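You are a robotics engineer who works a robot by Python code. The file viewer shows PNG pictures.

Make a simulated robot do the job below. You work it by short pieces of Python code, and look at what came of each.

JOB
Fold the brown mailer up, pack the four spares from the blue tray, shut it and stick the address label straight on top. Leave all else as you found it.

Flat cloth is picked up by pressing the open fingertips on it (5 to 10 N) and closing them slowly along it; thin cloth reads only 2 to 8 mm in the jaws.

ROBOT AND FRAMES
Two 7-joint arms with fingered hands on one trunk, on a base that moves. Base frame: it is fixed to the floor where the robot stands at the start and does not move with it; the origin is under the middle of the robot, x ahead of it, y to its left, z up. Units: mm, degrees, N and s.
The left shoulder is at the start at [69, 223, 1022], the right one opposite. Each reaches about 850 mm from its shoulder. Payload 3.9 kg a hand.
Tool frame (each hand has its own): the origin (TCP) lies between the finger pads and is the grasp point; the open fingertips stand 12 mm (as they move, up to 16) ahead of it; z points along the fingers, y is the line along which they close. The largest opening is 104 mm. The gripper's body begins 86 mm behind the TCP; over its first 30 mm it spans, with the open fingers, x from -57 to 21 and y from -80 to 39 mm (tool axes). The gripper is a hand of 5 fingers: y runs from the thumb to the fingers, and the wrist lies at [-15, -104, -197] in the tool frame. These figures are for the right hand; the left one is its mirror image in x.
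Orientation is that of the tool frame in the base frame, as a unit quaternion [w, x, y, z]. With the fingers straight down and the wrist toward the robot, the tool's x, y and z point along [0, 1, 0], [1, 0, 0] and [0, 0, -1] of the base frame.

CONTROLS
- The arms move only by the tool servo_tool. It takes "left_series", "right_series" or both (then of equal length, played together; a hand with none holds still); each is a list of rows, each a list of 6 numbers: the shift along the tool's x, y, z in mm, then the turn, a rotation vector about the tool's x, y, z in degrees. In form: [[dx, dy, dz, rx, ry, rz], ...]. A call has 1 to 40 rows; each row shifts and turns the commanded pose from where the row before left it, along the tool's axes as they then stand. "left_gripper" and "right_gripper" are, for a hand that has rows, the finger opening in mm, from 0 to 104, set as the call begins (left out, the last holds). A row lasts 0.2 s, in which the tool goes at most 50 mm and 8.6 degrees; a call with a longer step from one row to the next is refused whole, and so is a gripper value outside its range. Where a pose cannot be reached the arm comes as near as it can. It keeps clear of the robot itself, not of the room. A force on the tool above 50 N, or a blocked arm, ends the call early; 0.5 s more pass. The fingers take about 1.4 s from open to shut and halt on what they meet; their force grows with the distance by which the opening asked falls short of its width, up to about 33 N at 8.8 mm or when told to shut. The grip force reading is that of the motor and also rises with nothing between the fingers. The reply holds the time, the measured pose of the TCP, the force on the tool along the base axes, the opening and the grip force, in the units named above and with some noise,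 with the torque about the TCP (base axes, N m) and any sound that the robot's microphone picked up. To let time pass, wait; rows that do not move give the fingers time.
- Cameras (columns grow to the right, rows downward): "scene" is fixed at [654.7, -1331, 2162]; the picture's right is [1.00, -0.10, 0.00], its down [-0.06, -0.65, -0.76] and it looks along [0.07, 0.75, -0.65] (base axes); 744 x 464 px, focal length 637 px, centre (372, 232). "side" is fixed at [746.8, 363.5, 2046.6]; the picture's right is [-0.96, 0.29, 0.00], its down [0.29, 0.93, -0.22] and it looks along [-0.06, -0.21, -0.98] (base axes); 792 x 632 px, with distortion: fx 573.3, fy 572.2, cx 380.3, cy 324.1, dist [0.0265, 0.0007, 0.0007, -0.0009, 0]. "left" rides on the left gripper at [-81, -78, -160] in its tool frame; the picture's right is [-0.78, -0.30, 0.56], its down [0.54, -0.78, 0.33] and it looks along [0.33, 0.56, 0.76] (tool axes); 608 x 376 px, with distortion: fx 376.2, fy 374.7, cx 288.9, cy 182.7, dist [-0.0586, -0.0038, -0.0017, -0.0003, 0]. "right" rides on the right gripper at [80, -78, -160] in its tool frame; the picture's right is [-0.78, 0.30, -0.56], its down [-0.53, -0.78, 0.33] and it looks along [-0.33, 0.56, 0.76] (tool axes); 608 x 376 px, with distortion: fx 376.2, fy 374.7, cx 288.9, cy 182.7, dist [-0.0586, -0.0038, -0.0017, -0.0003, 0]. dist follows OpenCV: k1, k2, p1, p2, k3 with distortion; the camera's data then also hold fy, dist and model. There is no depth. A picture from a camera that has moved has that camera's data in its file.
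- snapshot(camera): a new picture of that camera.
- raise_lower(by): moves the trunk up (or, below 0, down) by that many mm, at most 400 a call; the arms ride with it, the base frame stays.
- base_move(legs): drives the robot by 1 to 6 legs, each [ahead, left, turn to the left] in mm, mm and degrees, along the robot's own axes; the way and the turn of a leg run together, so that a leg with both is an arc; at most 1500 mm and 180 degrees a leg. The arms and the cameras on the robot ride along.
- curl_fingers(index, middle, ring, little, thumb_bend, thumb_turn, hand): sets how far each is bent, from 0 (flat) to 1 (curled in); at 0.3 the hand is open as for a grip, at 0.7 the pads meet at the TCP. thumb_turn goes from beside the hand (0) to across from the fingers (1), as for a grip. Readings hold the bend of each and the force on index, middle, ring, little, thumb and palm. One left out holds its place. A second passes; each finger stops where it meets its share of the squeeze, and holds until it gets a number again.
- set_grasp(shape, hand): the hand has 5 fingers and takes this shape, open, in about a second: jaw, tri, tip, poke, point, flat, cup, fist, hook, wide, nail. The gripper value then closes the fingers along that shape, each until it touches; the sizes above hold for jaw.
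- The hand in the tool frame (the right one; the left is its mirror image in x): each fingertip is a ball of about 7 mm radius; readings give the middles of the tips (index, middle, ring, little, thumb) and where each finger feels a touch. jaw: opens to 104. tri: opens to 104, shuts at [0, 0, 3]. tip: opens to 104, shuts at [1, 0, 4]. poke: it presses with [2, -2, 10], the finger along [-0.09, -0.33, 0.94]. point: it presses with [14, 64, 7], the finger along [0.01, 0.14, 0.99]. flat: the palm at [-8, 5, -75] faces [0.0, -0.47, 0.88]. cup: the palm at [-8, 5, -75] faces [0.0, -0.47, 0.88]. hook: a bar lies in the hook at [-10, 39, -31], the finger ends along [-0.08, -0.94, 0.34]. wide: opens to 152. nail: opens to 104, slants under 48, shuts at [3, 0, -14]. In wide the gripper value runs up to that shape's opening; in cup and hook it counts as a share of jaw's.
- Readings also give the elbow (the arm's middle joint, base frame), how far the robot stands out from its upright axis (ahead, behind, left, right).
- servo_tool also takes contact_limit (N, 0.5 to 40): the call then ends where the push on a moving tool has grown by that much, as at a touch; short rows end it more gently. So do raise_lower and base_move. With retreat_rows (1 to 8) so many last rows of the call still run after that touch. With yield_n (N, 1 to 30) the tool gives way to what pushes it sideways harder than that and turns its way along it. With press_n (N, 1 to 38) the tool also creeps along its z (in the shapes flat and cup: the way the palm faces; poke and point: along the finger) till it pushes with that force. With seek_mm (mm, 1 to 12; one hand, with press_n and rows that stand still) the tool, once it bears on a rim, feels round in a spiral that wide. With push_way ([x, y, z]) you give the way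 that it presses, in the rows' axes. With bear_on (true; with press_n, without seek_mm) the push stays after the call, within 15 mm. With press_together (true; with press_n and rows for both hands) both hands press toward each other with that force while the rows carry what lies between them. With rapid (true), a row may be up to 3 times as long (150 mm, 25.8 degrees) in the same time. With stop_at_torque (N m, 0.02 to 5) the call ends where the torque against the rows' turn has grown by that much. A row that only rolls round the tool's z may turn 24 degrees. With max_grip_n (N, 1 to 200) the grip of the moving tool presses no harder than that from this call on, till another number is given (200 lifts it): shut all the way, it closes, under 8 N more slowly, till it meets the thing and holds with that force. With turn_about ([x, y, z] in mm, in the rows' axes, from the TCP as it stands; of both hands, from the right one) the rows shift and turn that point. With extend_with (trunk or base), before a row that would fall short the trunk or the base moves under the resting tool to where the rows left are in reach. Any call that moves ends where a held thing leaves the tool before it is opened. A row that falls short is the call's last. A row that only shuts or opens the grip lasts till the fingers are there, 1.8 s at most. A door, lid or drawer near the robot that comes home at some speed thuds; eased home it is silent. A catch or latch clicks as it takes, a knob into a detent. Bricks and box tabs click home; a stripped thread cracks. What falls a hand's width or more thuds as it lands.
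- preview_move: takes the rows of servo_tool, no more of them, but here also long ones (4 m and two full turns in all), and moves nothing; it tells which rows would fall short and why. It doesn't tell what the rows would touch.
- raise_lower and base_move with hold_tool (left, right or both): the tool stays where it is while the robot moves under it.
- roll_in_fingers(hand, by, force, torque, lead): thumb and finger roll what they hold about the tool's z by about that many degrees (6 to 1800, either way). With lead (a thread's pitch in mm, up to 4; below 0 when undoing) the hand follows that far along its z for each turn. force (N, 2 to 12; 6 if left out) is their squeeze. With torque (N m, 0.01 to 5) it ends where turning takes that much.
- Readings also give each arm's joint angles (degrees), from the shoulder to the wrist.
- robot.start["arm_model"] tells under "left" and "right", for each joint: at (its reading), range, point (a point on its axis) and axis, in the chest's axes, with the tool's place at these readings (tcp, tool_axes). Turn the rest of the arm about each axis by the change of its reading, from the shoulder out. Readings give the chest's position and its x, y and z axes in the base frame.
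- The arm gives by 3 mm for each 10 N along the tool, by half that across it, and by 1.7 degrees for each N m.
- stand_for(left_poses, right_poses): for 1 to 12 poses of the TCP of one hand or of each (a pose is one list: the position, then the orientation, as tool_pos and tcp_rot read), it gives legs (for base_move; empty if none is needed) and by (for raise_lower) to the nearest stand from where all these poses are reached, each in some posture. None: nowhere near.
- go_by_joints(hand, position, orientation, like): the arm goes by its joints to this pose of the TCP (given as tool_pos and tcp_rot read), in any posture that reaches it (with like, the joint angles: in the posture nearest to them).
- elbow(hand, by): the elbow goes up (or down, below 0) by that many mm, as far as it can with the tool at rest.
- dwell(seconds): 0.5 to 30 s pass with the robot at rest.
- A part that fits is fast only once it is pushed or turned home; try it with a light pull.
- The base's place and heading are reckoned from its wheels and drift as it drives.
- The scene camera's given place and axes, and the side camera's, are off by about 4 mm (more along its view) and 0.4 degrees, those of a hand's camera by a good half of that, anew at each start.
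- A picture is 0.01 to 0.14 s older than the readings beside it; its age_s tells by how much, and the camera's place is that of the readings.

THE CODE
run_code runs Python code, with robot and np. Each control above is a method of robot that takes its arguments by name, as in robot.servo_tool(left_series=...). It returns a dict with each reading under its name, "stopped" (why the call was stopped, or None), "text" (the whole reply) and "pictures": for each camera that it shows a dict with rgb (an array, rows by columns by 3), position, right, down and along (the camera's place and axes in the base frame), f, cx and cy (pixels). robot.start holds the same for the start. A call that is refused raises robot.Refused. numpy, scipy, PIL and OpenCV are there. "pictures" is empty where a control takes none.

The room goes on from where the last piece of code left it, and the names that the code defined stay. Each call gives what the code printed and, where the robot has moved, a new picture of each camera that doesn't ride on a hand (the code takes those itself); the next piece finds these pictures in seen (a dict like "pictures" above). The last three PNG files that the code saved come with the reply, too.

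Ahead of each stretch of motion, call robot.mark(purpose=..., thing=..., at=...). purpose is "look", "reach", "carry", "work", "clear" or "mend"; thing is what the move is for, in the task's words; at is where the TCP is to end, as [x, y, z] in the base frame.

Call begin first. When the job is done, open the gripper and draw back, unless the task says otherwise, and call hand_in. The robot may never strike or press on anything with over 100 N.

Request:
begin()

```text
The code runs in /workdir/runs/start0.
time_s: 0.0
left_tool_pos: [358.4, 487.9, 1089.5]
left_tcp_rot: [0.0, 0.707, 0.707, -0.002]
left_wrist_force: [-0.5, 0.5, -0.4]
left_torque: [0.0, -0.01, 0.02]
left_gripper_width: 103.6
left_finger_force: 0.1
left_shape: jaw
left_bend: [0.3, 0.3, 0.3, 0.3, 0.3, 0.97]
left_finger forces: [0.0, 0.1, 0.0, 0.0, 0.1, 0.1]
left_fingertips: [[-6.6, 57.8, 2.0], [11.7, 58.5, 4.0], [28.3, 60.8, 1.0], [42.1, 56.3, -19.1], [0.2, -58.9, 1.7]]
left_joint angles: [24.8, 91.3, 41.6, 102.5, 95.1, -106.8, 13.9]
left_elbow: [79.3, 549.2, 1048.9]
right_tool_pos: [437.9, 10.0, 1069.1]
right_tcp_rot: [-0.001, 0.707, 0.707, 0.0]
right_wrist_force: [-0.2, 0.0, 0.6]
right_torque: [-0.01, 0.01, -0.05]
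right_gripper_width: 103.4
right_finger_force: 0.1
right_shape: jaw
right_bend: [0.3, 0.3, 0.3, 0.3, 0.3, 0.97]
right_finger forces: [0.0, 0.0, 0.0, 0.1, 0.0, 0.0]
right_fingertips: [[5.5, 58.0, 3.3], [-10.6, 59.4, 3.8], [-28.6, 59.1, 0.3], [-42.4, 57.5, -18.3], [0.3, -59.5, 2.8]]
right_joint angles: [123.5, 13.8, -65.5, 104.2, -100.4, 113.1, -95.0]
right_elbow: [362.5, -284.1, 1148.5]
trunk travel left (down, up): [-150.0, 241.0]
robot x, y, heading: [-0.8, 1.8, -0.0]
stands out: [513.0, 432.0, 611.0, 347.0]
chest position: [30.9, 1.9, 1028.3]
chest axes: [[0.9784, -0.0004, -0.2069], [0.0, 1.0, -0.0021], [0.2069, 0.0021, 0.9784]]
at 0 s; pictures: scene, side
```

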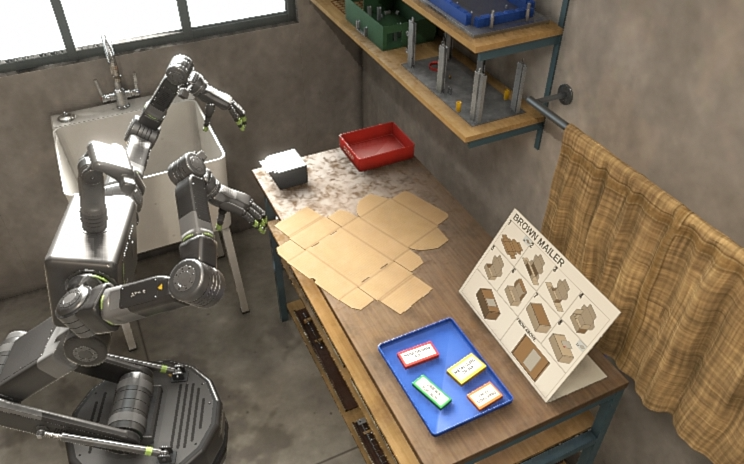

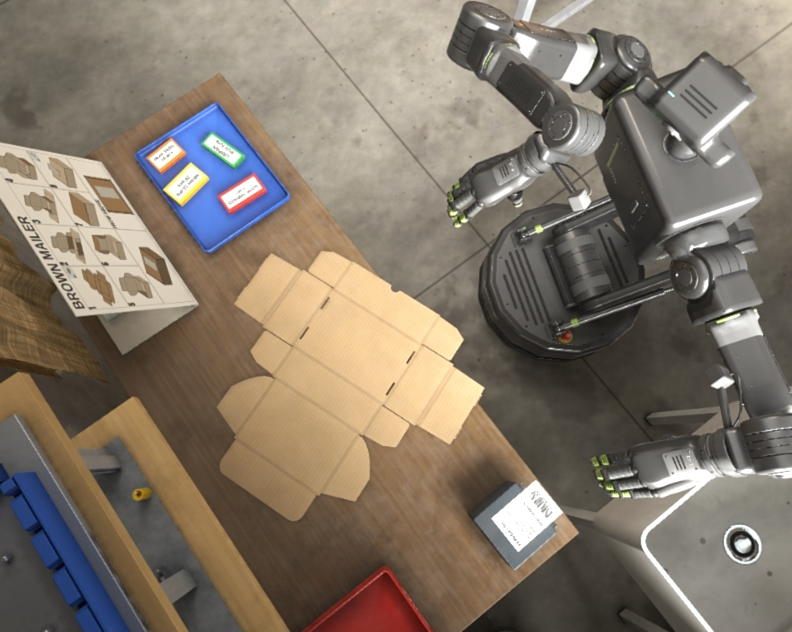

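```python
import numpy as np, cv2, json, os
from PIL import Image
print(robot.start.keys())
print(robot.start['arm_model'])
P=robot.start['pictures']
for k,v in P.items():
    print(k,{a:(b if a!='rgb' else b.shape) for a,b in v.items()})
def save(img,name,scale=1):
    if scale!=1: img=cv2.resize(img,None,fx=scale,fy=scale,interpolation=cv2.INTER_CUBIC)
    Image.fromarray(img).save(name)
save(P['scene']['rgb'][190:420,440:640],'a.png',5)
save(P['side']['rgb'][130:360,0:220],'b.png',5)
save(P['side']['rgb'][230:540,200:500],'c.png',4)
print(os.getcwd())
```

```text
dict_keys(['stopped', 'text', 'time_s', 'left_tool_pos', 'left_tcp_rot', 'left_wrist_force', 'left_torque', 'left_gripper_width', 'left_finger_force', 'left_shape', 'left_bend', 'left_finger forces', 'left_fingertips', 'left_joint angles', 'left_elbow', 'right_tool_pos', 'right_tcp_rot', 'right_wrist_force', 'right_torque', 'right_gripper_width', 'right_finger_force', 'right_shape', 'right_bend', 'right_finger forces', 'right_fingertips', 'right_joint angles', 'right_elbow', 'trunk travel left (down, up)', 'robot x, y, heading', 'stands out', 'chest position', 'chest axes', 'pictures', 'arm_model'])
{'left': {'at': [24.79, 91.3, 41.62, 102.54, 95.09, -106.82, 13.94], 'range': [[-66.0, 170.0], [-23.0, 147.0], [-147.0, 147.0], [2.0, 144.0], [-164.0, 164.0], [-115.0, 115.0], [-172.0, 172.0]], 'point': [[38.6, 151.3, 0.7], [38.6, 220.9, 0.9], [37.6, 319.1, 3.1], [43.3, 548.0, 26.7], [82.7, 544.9, 117.2], [163.3, 496.9, 300.2], [204.8, 497.0, 264.1]], 'axis': [[0.0004, -1.0, -0.0021], [0.9073, -0.0005, 0.4204], [0.01, -0.9997, -0.0228], [0.9168, 0.0183, -0.3989], [-0.3918, 0.2335, -0.8899], [-0.1579, -0.97, -0.1849], [-0.7542, -0.0024, 0.6566]], 'slides': [False, False, False, False, False, False, False], 'tcp':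 [306.3, 482.5, 128.8], 'tool_axes': [[-0.0003, 1.0, 0.0034], [0.9783, -0.0004, 0.2072], [0.2072, 0.0033, -0.9783]]}, 'right': {'at': [123.52, 13.84, -65.55, 104.16, -100.36, 113.15, -95.02], 'range': [[-66.0, 170.0], [-23.0, 147.0], [-147.0, 147.0], [2.0, 144.0], [-164.0, 164.0], [-115.0, 115.0], [-172.0, 172.0]], 'point': [[38.7, -155.7, 0.1], [38.8, -225.2, 0.0], [118.3, -248.8, 52.7], [302.8, -286.2, 185.1], [294.6, -198.0, 228.9], [244.4, -9.9, 295.1], [285.8, -9.8, 259.0]], 'axis': [[0.0004, -1.0, -0.0021], [0.5532, 0.002, -0.833], [0.8089, -0.24, 0.5367], [-0.5859, -0.4036, 0.7027], [-0.2443, 0.9148, 0.3217], [-0.6546, 0.0891, -0.7507], [0.7538, 0.0027, -0.6571]], 'slides': [False, False, False, False, False, False, False], 'tcp': [387.3, 5.7, 123.7], 'tool_axes': [[-0.001, 1.0, 0.0031], [0.9784, 0.0003, 0.2066], [0.2066, 0.0032, -0.9784]]}}
scene {'position': array([  654.7, -1331. ,  2162. ]), 'right': array([ 0.9952, -0.0983,  0.    ]), 'down': array([-0.0641, -0.6496, -0.7575]), 'along': array([ 0.0744,  0.7539, -0.6528]), 'f': 637.4, 'cx': 372.0, 'cy': 232.0, 'age_s': 0.092, 'rgb': (464, 744, 3)}
right {'position': array([ 358.4,   89.4, 1229.1]), 'right': array([ 0.2961, -0.7759,  0.557 ]), 'down': array([-0.7771, -0.5348, -0.3319]), 'along': array([ 0.5554, -0.3346, -0.7613]), 'f': 376.2, 'cx': 288.9, 'cy': 182.7, 'fy': 374.7, 'dist': array([-0.0586, -0.0038, -0.0017, -0.0003,  0.    ]), 'model': 'radial', 'age_s': 0.028, 'rgb': (376, 608, 3)}
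left {'position': array([ 280.3,  406.9, 1249.1]), 'right': array([-0.2962, -0.7766, -0.556 ]), 'down': array([-0.7781,  0.5338, -0.3311]), 'along': array([ 0.5539,  0.3346, -0.7624]), 'f': 376.2, 'cx': 288.9, 'cy': 182.7, 'fy': 374.7, 'dist': array([-0.0586, -0.0038, -0.0017, -0.0003,  0.    ]), 'model': 'radial', 'age_s': 0.027, 'rgb': (376, 608, 3)}
side {'position': array([ 746.8,  363.5, 2046.6]), 'right': array([-0.9561,  0.2932,  0.    ]), 'down': array([ 0.2862,  0.9334, -0.2165]), 'along': array([-0.0635, -0.207 , -0.9763]), 'f': 573.3, 'cx': 380.3, 'cy': 324.1, 'fy': 572.2, 'dist': array([ 0.0265,  0.0007,  0.0007, -0.0009,  0.    ]), 'model': 'radial', 'age_s': 0.093, 'rgb': (632, 792, 3)}
/workdir/runs/start0
at 0 s; pictures: a.png, b.png, c.png
```

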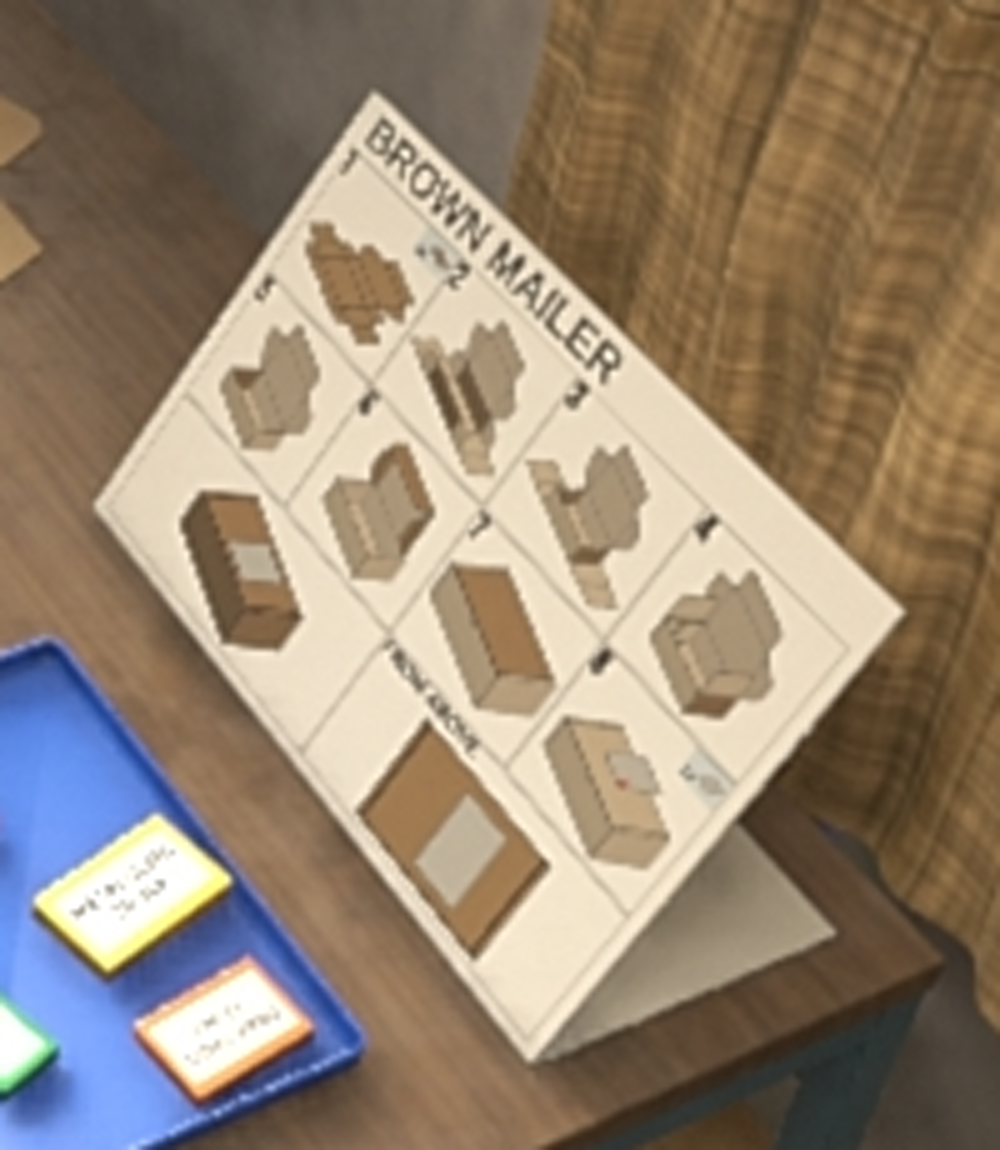

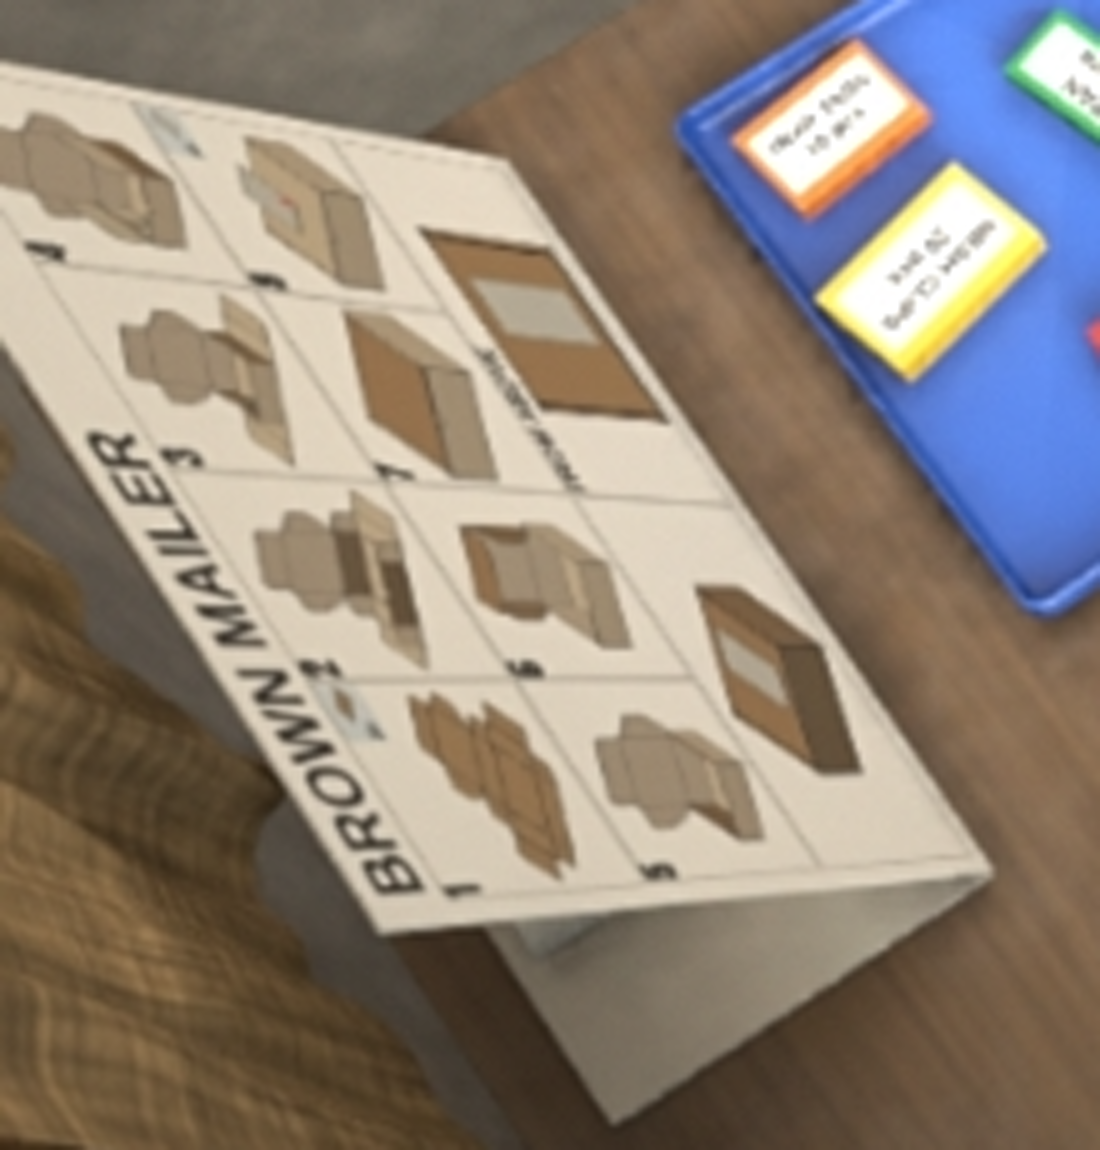

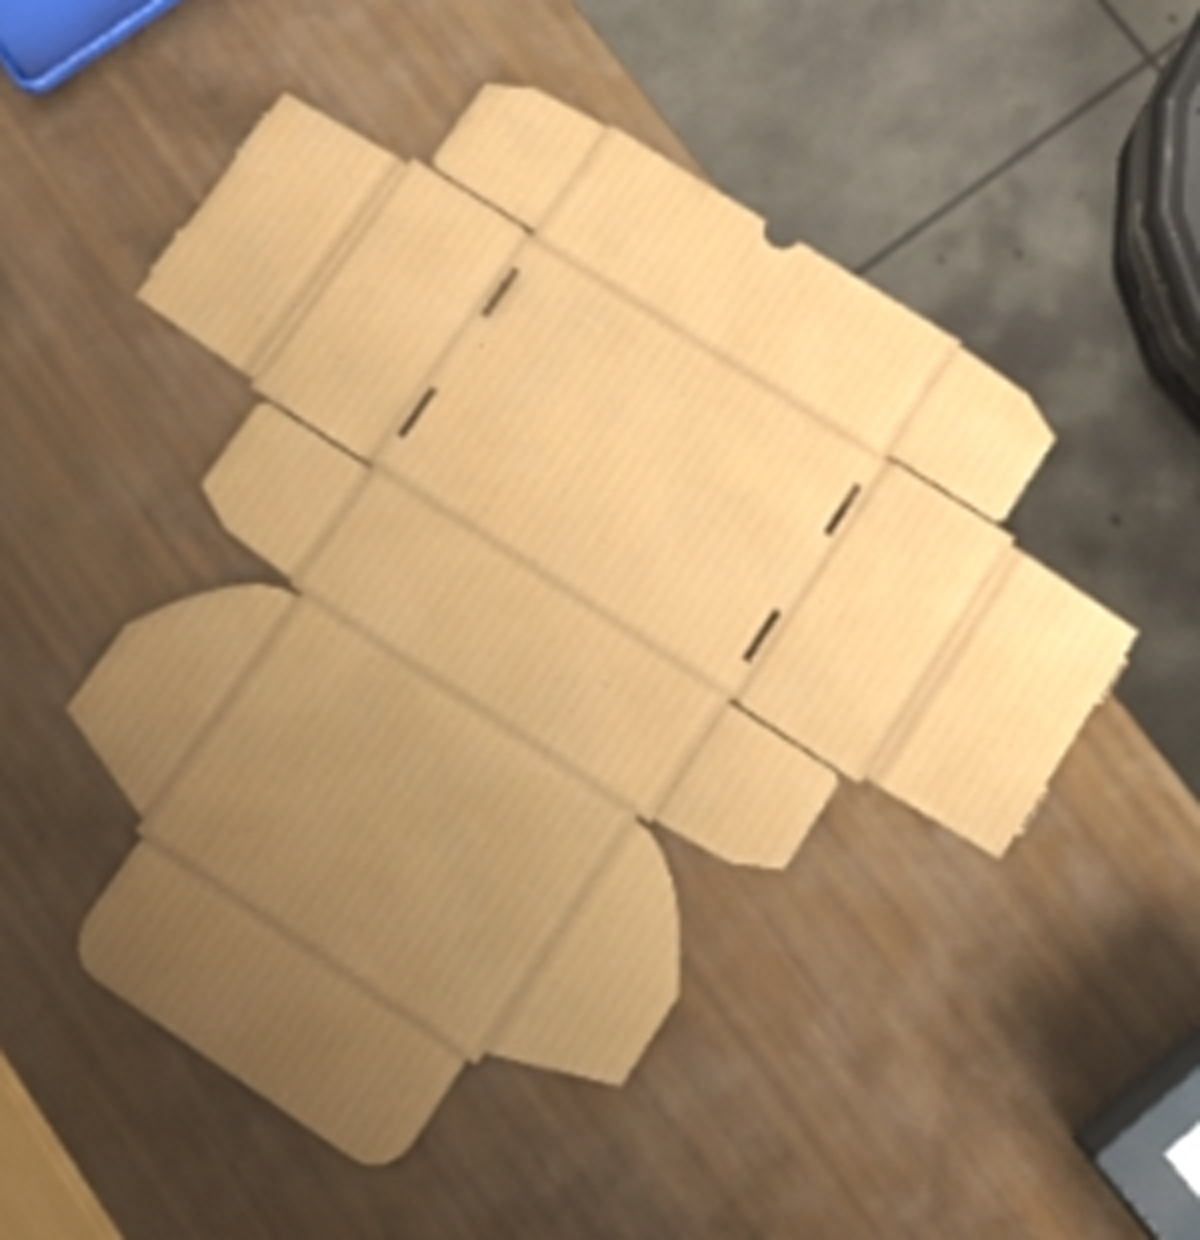

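```python
save(P['left']['rgb'],'a.png',2)
save(P['right']['rgb'],'b.png',2)
save(P['scene']['rgb'][110:330,240:470],'c.png',5)
```

```text
at 0 s; pictures: a.png, b.png, c.png
```

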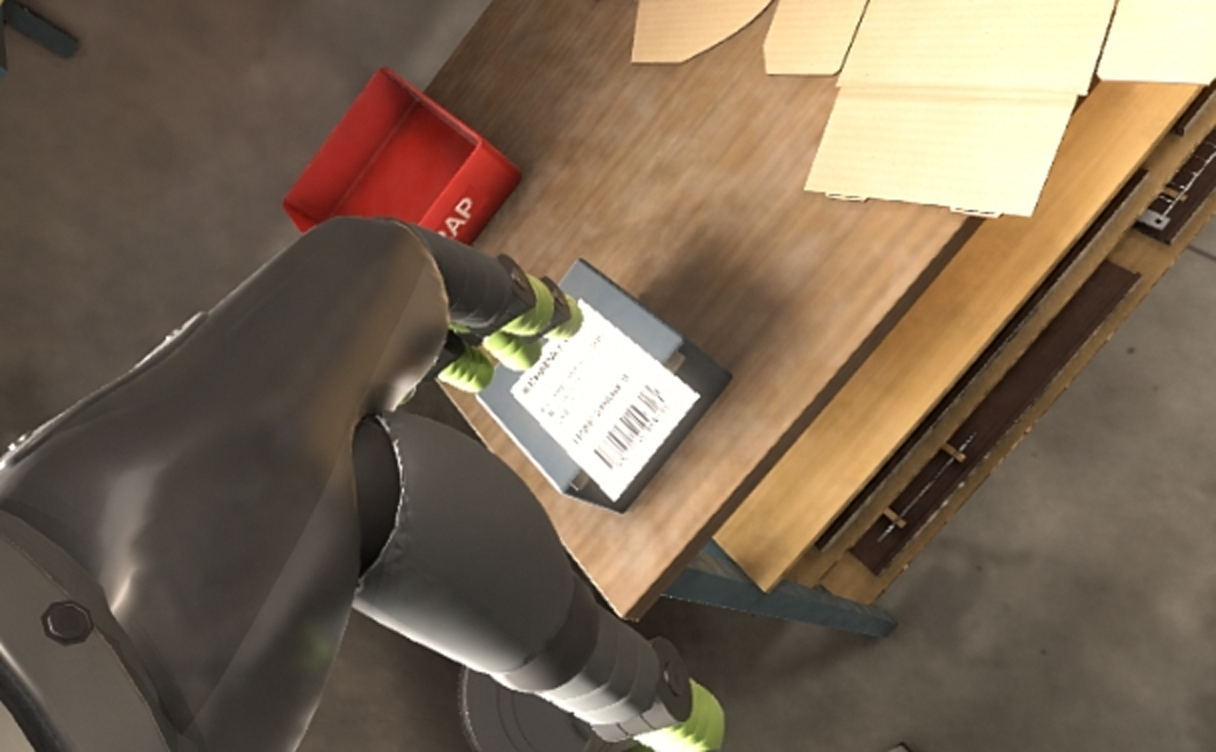

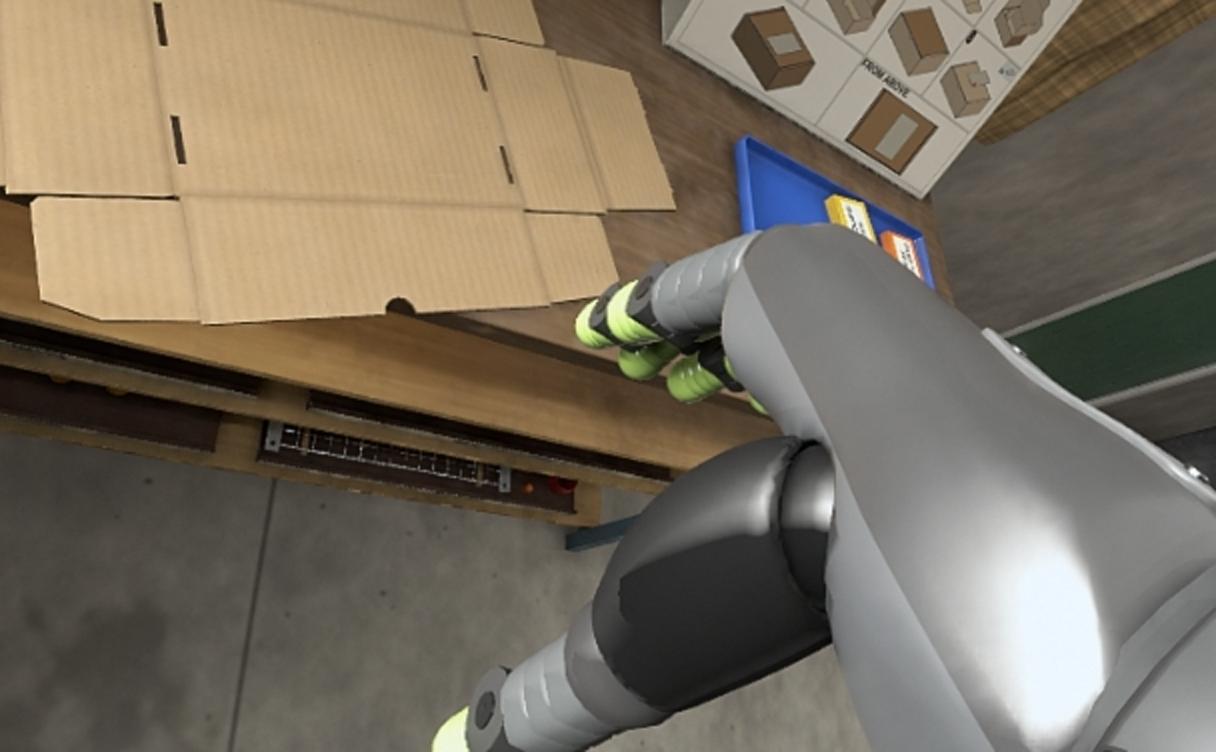

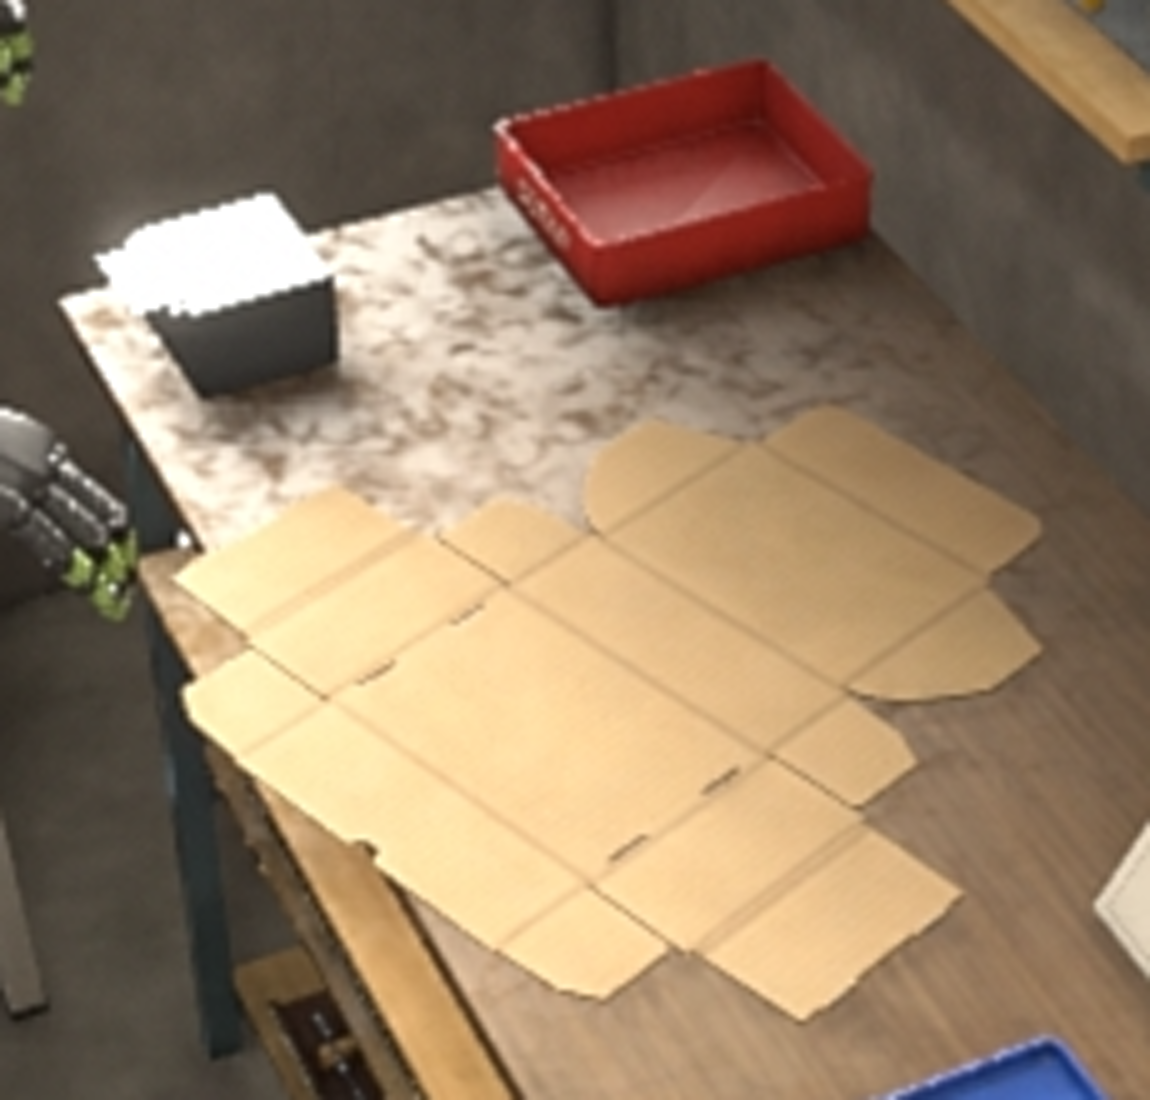

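```python
from scipy.spatial.transform import Rotation as Rot
from scipy.optimize import least_squares
np.set_printoptions(precision=1,suppress=True,linewidth=160)
def camK(c):
    return np.array([[c['f'],0,c['cx']],[0,c.get('fy',c['f']),c['cy']],[0,0,1.]]), np.array(c.get('dist',np.zeros(5)),float)
def camR(c):
    R=np.array([c['right'],c['down'],c['along']],float)
    u,s,vt=np.linalg.svd(R); return u@vt
def proj(c,X):
    X=np.atleast_2d(np.array(X,float)); K,d=camK(c)
    Y=(X-c['position'])@camR(c).T
    x=Y[:,0]/Y[:,2]; y=Y[:,1]/Y[:,2]; r2=x*x+y*y
    k=1+d[0]*r2+d[1]*r2*r2+d[4]*r2**3
    xd=x*k+2*d[2]*x*y+d[3]*(r2+2*x*x); yd=y*k+d[2]*(r2+2*y*y)+2*d[3]*x*y
    return np.stack([K[0,0]*xd+K[0,2],K[1,1]*yd+K[1,2]],1)
def ray(c,uv):
    K,d=camK(c)
    p=cv2.undistortPoints(np.array(uv,float).reshape(-1,1,2),K,d).reshape(-1,2)
    v=np.c_[p,np.ones(len(p))]@camR(c)
    return v/np.linalg.norm(v,axis=1,keepdims=True)
def onz(c,uv,z):
    v=ray(c,uv); t=(z-c['position'][2])/v[:,2]
    return c['position']+v*t[:,None]
def tri(obs):
    A=np.zeros((3,3)); b=np.zeros(3)
    for c,uv in obs:
        v=ray(c,uv)[0]; M=np.eye(3)-np.outer(v,v); A+=M; b+=M@c['position']
    X=np.linalg.solve(A,b)
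    return X,[float(np.round(np.linalg.norm(proj(c,X)[0]-uv),1)) for c,uv in obs]
def z2p(x,y,x0,y0,s): return np.array([x0+(x+0.5)/s-0.5,y0+(y+0.5)/s-0.5])
S=lambda x,y:(P['side'],z2p(x,y,200,230,4))
C=lambda x,y:(P['scene'],z2p(x,y,240,110,5))
Rr=lambda x,y:(P['right'],z2p(x,y,0,0,2))
L=lambda x,y:(P['left'],z2p(x,y,0,0,2))
pts={'base FR':[S(533,233),C(590,885),Rr(524,210)],
'base FL':[S(888,458),C(329,697),Rr(180,198)],
'base BR':[S(372,465),C(770,755),Rr(474,35)],
'base BL':[S(732,701),C(510,583)],
'Rflap F':[S(286,93),C(803,1021),Rr(676,209)],
'Rflap B':[S(137,296),C(962,892),Rr(630,72)],
'Lflap F':[S(1138,632),C(174,579),L(1031,215)],
'Lflap B':[S(1000,857),C(337,484),L(805,189)],
'lid wingL':[S(622,1085),C(655,420),L(633,62)],
'lid wingR':[S(68,709),C(1042,650)],
'notch':[S(778,247),C(370,843),Rr(398,298)],
}
for k,o in pts.items():
    print(k,*tri(o), '| side+scene',tri(o[:2])[0])
```

```text
base FR [745.2  -8.1 813.7] [0.7, 2.0, 4.6] | side+scene [742.9  -9.9 808.4]
base FL [594.5 172.1 813.2] [0.6, 1.6, 5.3] | side+scene [592.3 170.8 808.6]
base BR [864.7  92.9 814.8] [0.4, 2.2, 4.8] | side+scene [863.3  91.4 807.9]
base BL [713.  272.3 807.4] [0.3, 0.2] | side+scene [713.  272.3 807.4]
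Rflap F [ 855.8 -128.2  815.1] [0.8, 2.0, 3.8] | side+scene [ 854.  -129.9  809.8]
Rflap B [963.1 -36.6 816.6] [0.2, 2.4, 4.2] | side+scene [961.9 -38.6 810.1]
Lflap F [496.4 299.3 812.2] [1.4, 1.8, 6.1] | side+scene [492.4 300.9 805. ]
Lflap B [604.7 390.5 812.4] [1.1, 1.8, 4.9] | side+scene [601.6 392.  804.5]
lid wingL [826.8 442.6 812. ] [0.8, 1.8, 3.9] | side+scene [825.5 444.1 803.3]
lid wingR [1051.   172.1  808.1] [1.3, 0.8] | side+scene [1051.   172.1  808.1]
notch [617.2  39.1 813.9] [0.9, 1.9, 5.4] | side+scene [614.2  38.1 808.3]
at 0 s; pictures: none, as the robot has not moved
```

```python
def snap(cam,n=1):
    acc=None
    for i in range(n):
        r=robot.snapshot(camera=cam); c=dict(r['pictures'][cam])
        acc=c['rgb'].astype(np.float32) if acc is None else acc+c['rgb']
    c['rgb']=np.clip(acc/n+0.5,0,255).astype(np.uint8)
    return c
r=robot.snapshot(camera='side'); print(r['text']); print(r.keys())
P0={k:snap(k,6) for k in ['scene','side','left','right']}
def rect(c,quad,W,H):
    M=cv2.getPerspectiveTransform(np.float32([[0,0],[W,0],[W,H],[0,H]]),np.float32(quad))
    return cv2.warpPerspective(c['rgb'],M,(W,H),flags=cv2.INTER_CUBIC|cv2.WARP_INVERSE_MAP)
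q=[z2p(x,y,440,190,5) for x,y in [(373,90),(905,612),(535,1062),(95,508)]]
save(rect(P0['scene'],q,1300,1000),'a.png')
q=[z2p(x,y,0,130,5) for x,y in [(383,935),(-160,30),(508,160),(992,875)]]
save(rect(P0['side'],q,1300,1000),'b.png')
save(P0['right']['rgb'][0:110,320:560],'c.png',5)
```

```text
taken
dict_keys(['stopped', 'text', 'taken', 'pictures'])
at 0 s; pictures: a.png, b.png, c.png
```

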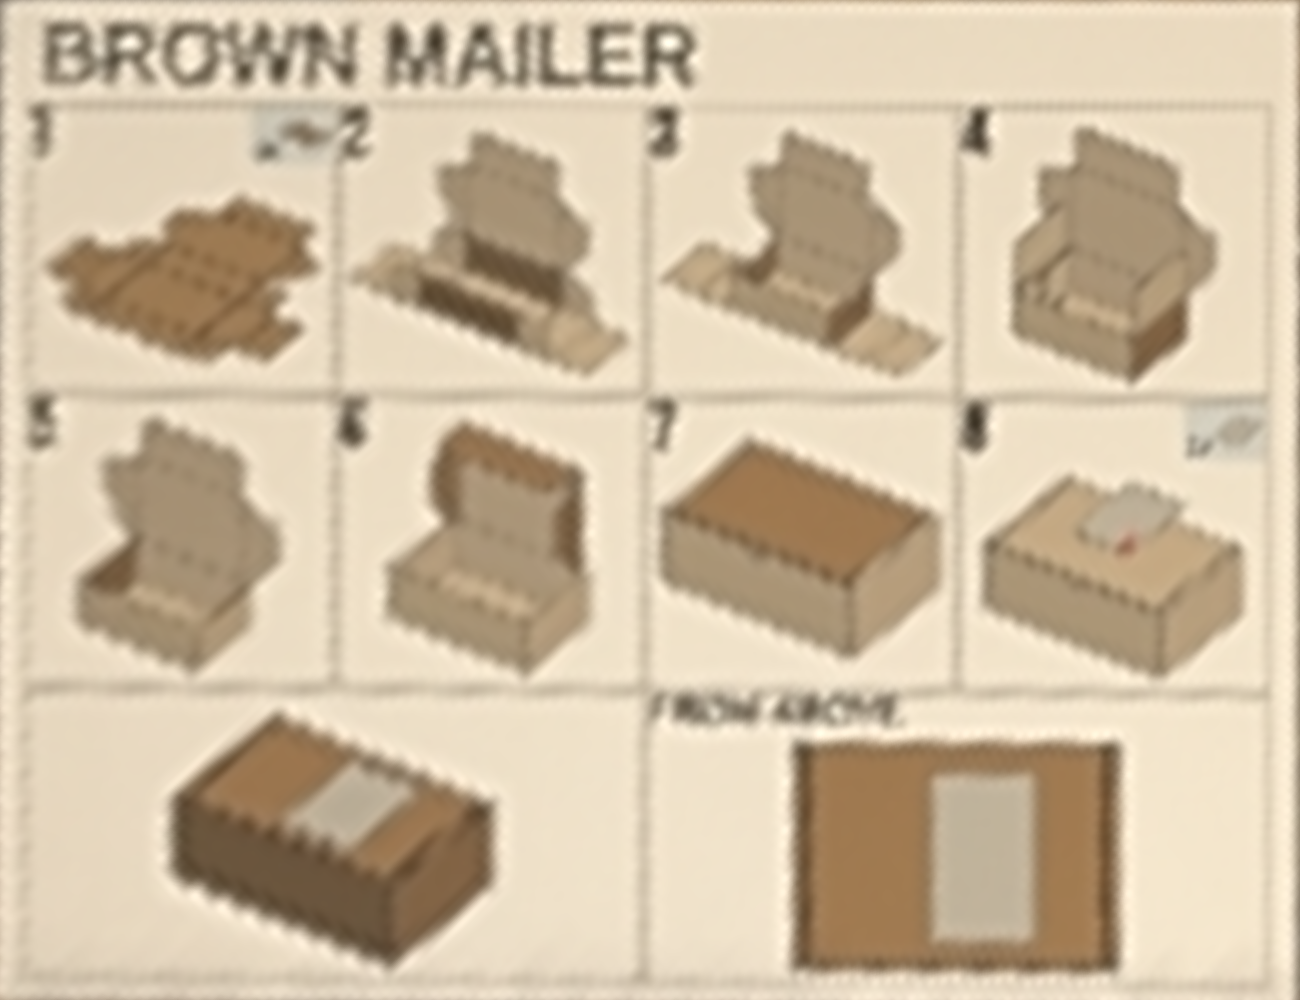

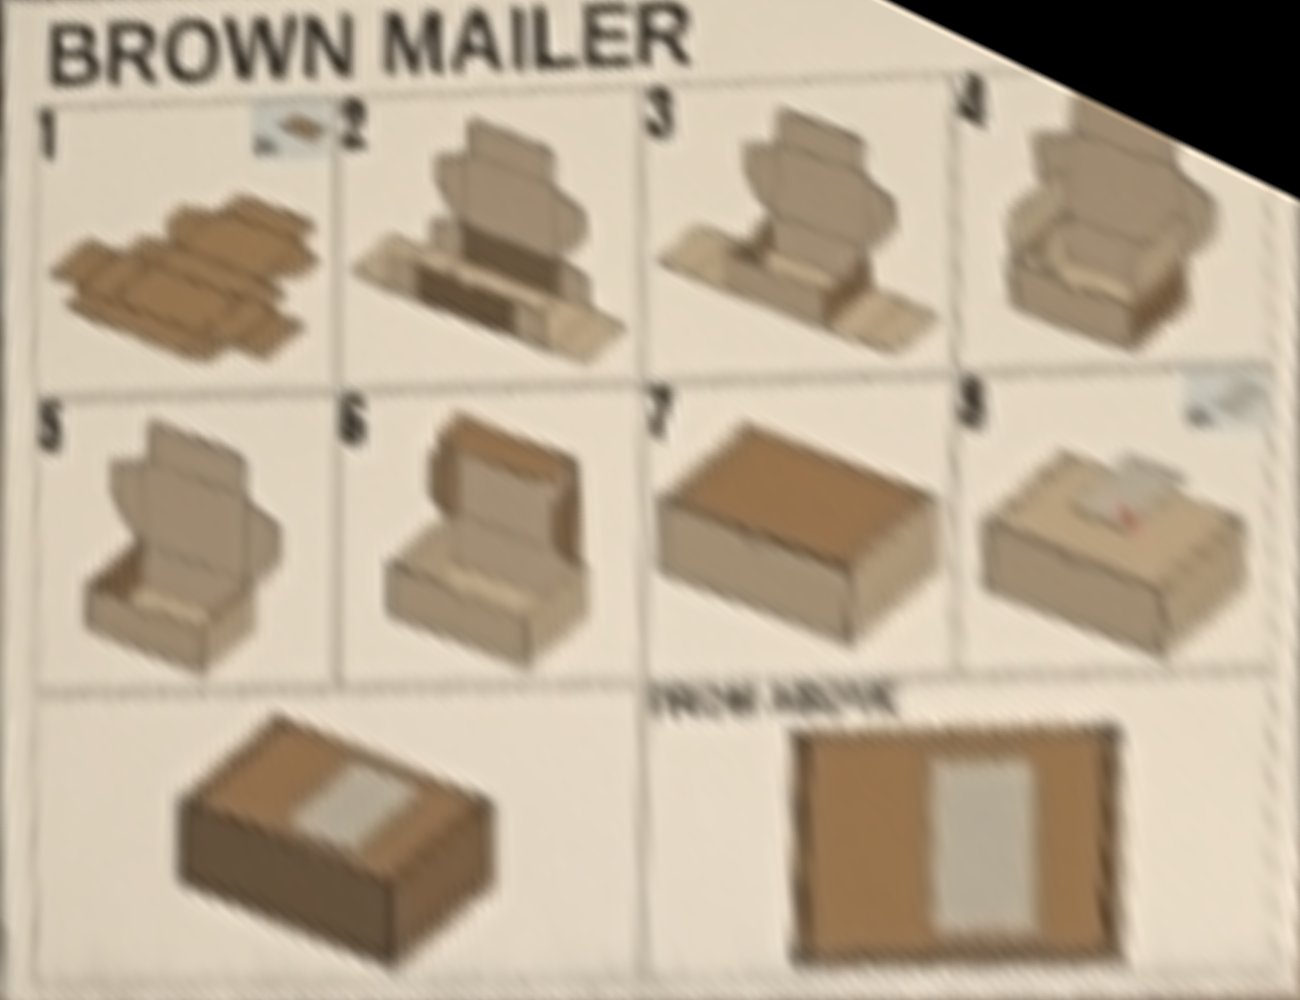

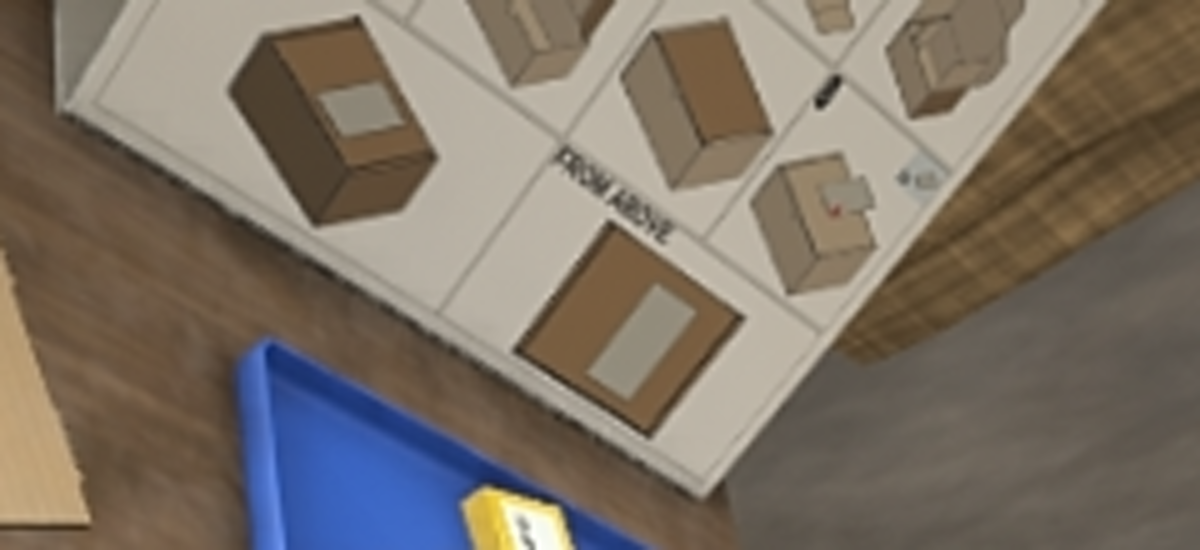

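```python
def pert(c,p):
    c2=dict(c); R=camR(c); dR=Rot.from_rotvec(np.radians(p[3:6])).as_matrix()
    R2=dR@R
    c2['right'],c2['down'],c2['along']=R2; c2['position']=np.array(c['position'])+p[:3]@R
    return c2
def ortho(c,z,cen,ang,W,H,s):
    # u: to the right in the picture = box 'right'; v: up in picture = box 'ahead' (ang)
    a=np.radians(ang); f=np.array([np.cos(a),np.sin(a),0]); rt=np.array([np.sin(a),-np.cos(a),0])
    uu,vv=np.meshgrid((np.arange(int(W*s))-W*s/2)/s,(H*s/2-np.arange(int(H*s)))/s)
    X=np.array([cen[0],cen[1],z])+uu[...,None]*rt+vv[...,None]*f
    p=proj(c,X.reshape(-1,3)).reshape(uu.shape+(2,)).astype(np.float32)
    bad=((X-c['position'])@np.array(c['along']))<=10
    p[bad]=-10
    return cv2.remap(c['rgb'],p[...,0],p[...,1],cv2.INTER_CUBIC)
def grid(img,W,H,s,step=50,cen=(0,0)):
    img=img.copy()
    for u in np.arange(-1000,1001,step):
        x=int(round((u-cen[0])*s+W*s/2)); y=int(round(H*s/2-(u-cen[1])*s))
        if 0<=x<img.shape[1]:
            ov=img.copy(); cv2.line(ov,(x,0),(x,img.shape[0]),(0,255,255),1); img=cv2.addWeighted(ov,.35,img,.65,0); cv2.putText(img,str(u),(x+2,12),0,0.4,(255,255,0),1)
        if 0<=y<img.shape[0]:
            ov=img.copy(); cv2.line(ov,(0,y),(img.shape[1],y),(0,255,255),1); img=cv2.addWeighted(ov,.35,img,.65,0); cv2.putText(img,str(u),(2,y-2),0,0.4,(255,255,0),1)
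    return img
names=['side','scene','right','left']
idx={id(P[k]):i for i,k in enumerate(names)}
keys=list(pts)
def res(x):
    z=x[0]; cp=x[1:25].reshape(4,6); XY=x[25:].reshape(-1,2)
    cams=[pert(P[k],cp[i]) for i,k in enumerate(names)]
    r=[]
    for j,k in enumerate(keys):
        for c,uv in pts[k]:
            r+=list((proj(cams[idx[id(c)]],[*XY[j],z])[0]-uv)/0.5)
    for i in range(4):
        s=1 if i<2 else 0.6
        r+=list(cp[i,:3]/(np.array([3,3,5])*s))+list(cp[i,3:]/(0.3*s))
    return np.array(r)
x0=np.r_[812,np.zeros(24),np.array([tri(pts[k])[0][:2] for k in keys]).ravel()]
sol=least_squares(res,x0); x=sol.x
np.set_printoptions(precision=2)
print(x[0],x[1:25].reshape(4,6),sol.cost)
XY=dict(zip(keys,x[25:].reshape(-1,2)))
for k in keys: print(k,XY[k])
CP=dict(zip(names,x[1:25].reshape(4,6)))
cen=(XY['base FR']+XY['base FL']+XY['base BR']+XY['base BL'])/4
d=(XY['Rflap F']+XY['Rflap B']-XY['Lflap F']-XY['Lflap B']); ang=np.degrees(np.arctan2(d[1],d[0]))+90
print(cen,ang)
Z0=x[0]
save(grid(ortho(pert(P0['side'],CP['side']),Z0,cen,ang,640,760,1.8),640,760,1.8),'a.png')
save(grid(ortho(pert(P0['side'],CP['side']),Z0,cen,ang,1500,1200,0.9),1500,1200,0.9,100),'b.png')
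save(grid(ortho(pert(P0['right'],CP['right']),Z0,cen,ang,600,340,2.4),600,340,2.4),'c.png')
```

```text
820.7607671226345 [[-0.41  0.45  0.6   0.05  0.09  0.14]
 [ 0.6  -1.02  0.56 -0.32 -0.08  0.1 ]
 [ 0.32 -0.06  1.67  0.08  0.01 -0.05]
 [ 0.14  0.68 -1.62 -0.06  0.01 -0.09]] 6.413388793509337
base FR [746.11  -4.98]
base FL [595.96 173.45]
base BR [865.75  95.45]
base BL [716.24 274.18]
Rflap F [ 856.73 -124.54]
Rflap B [964.75 -33.59]
Lflap F [498.38 301.27]
Lflap B [605.8  392.05]
lid wingL [826.71 444.  ]
lid wingR [1052.5   175.68]
notch [619.46  41.64]
[731.02 134.53] 40.11199076492348
at 0 s; pictures: a.png, b.png, c.png
```

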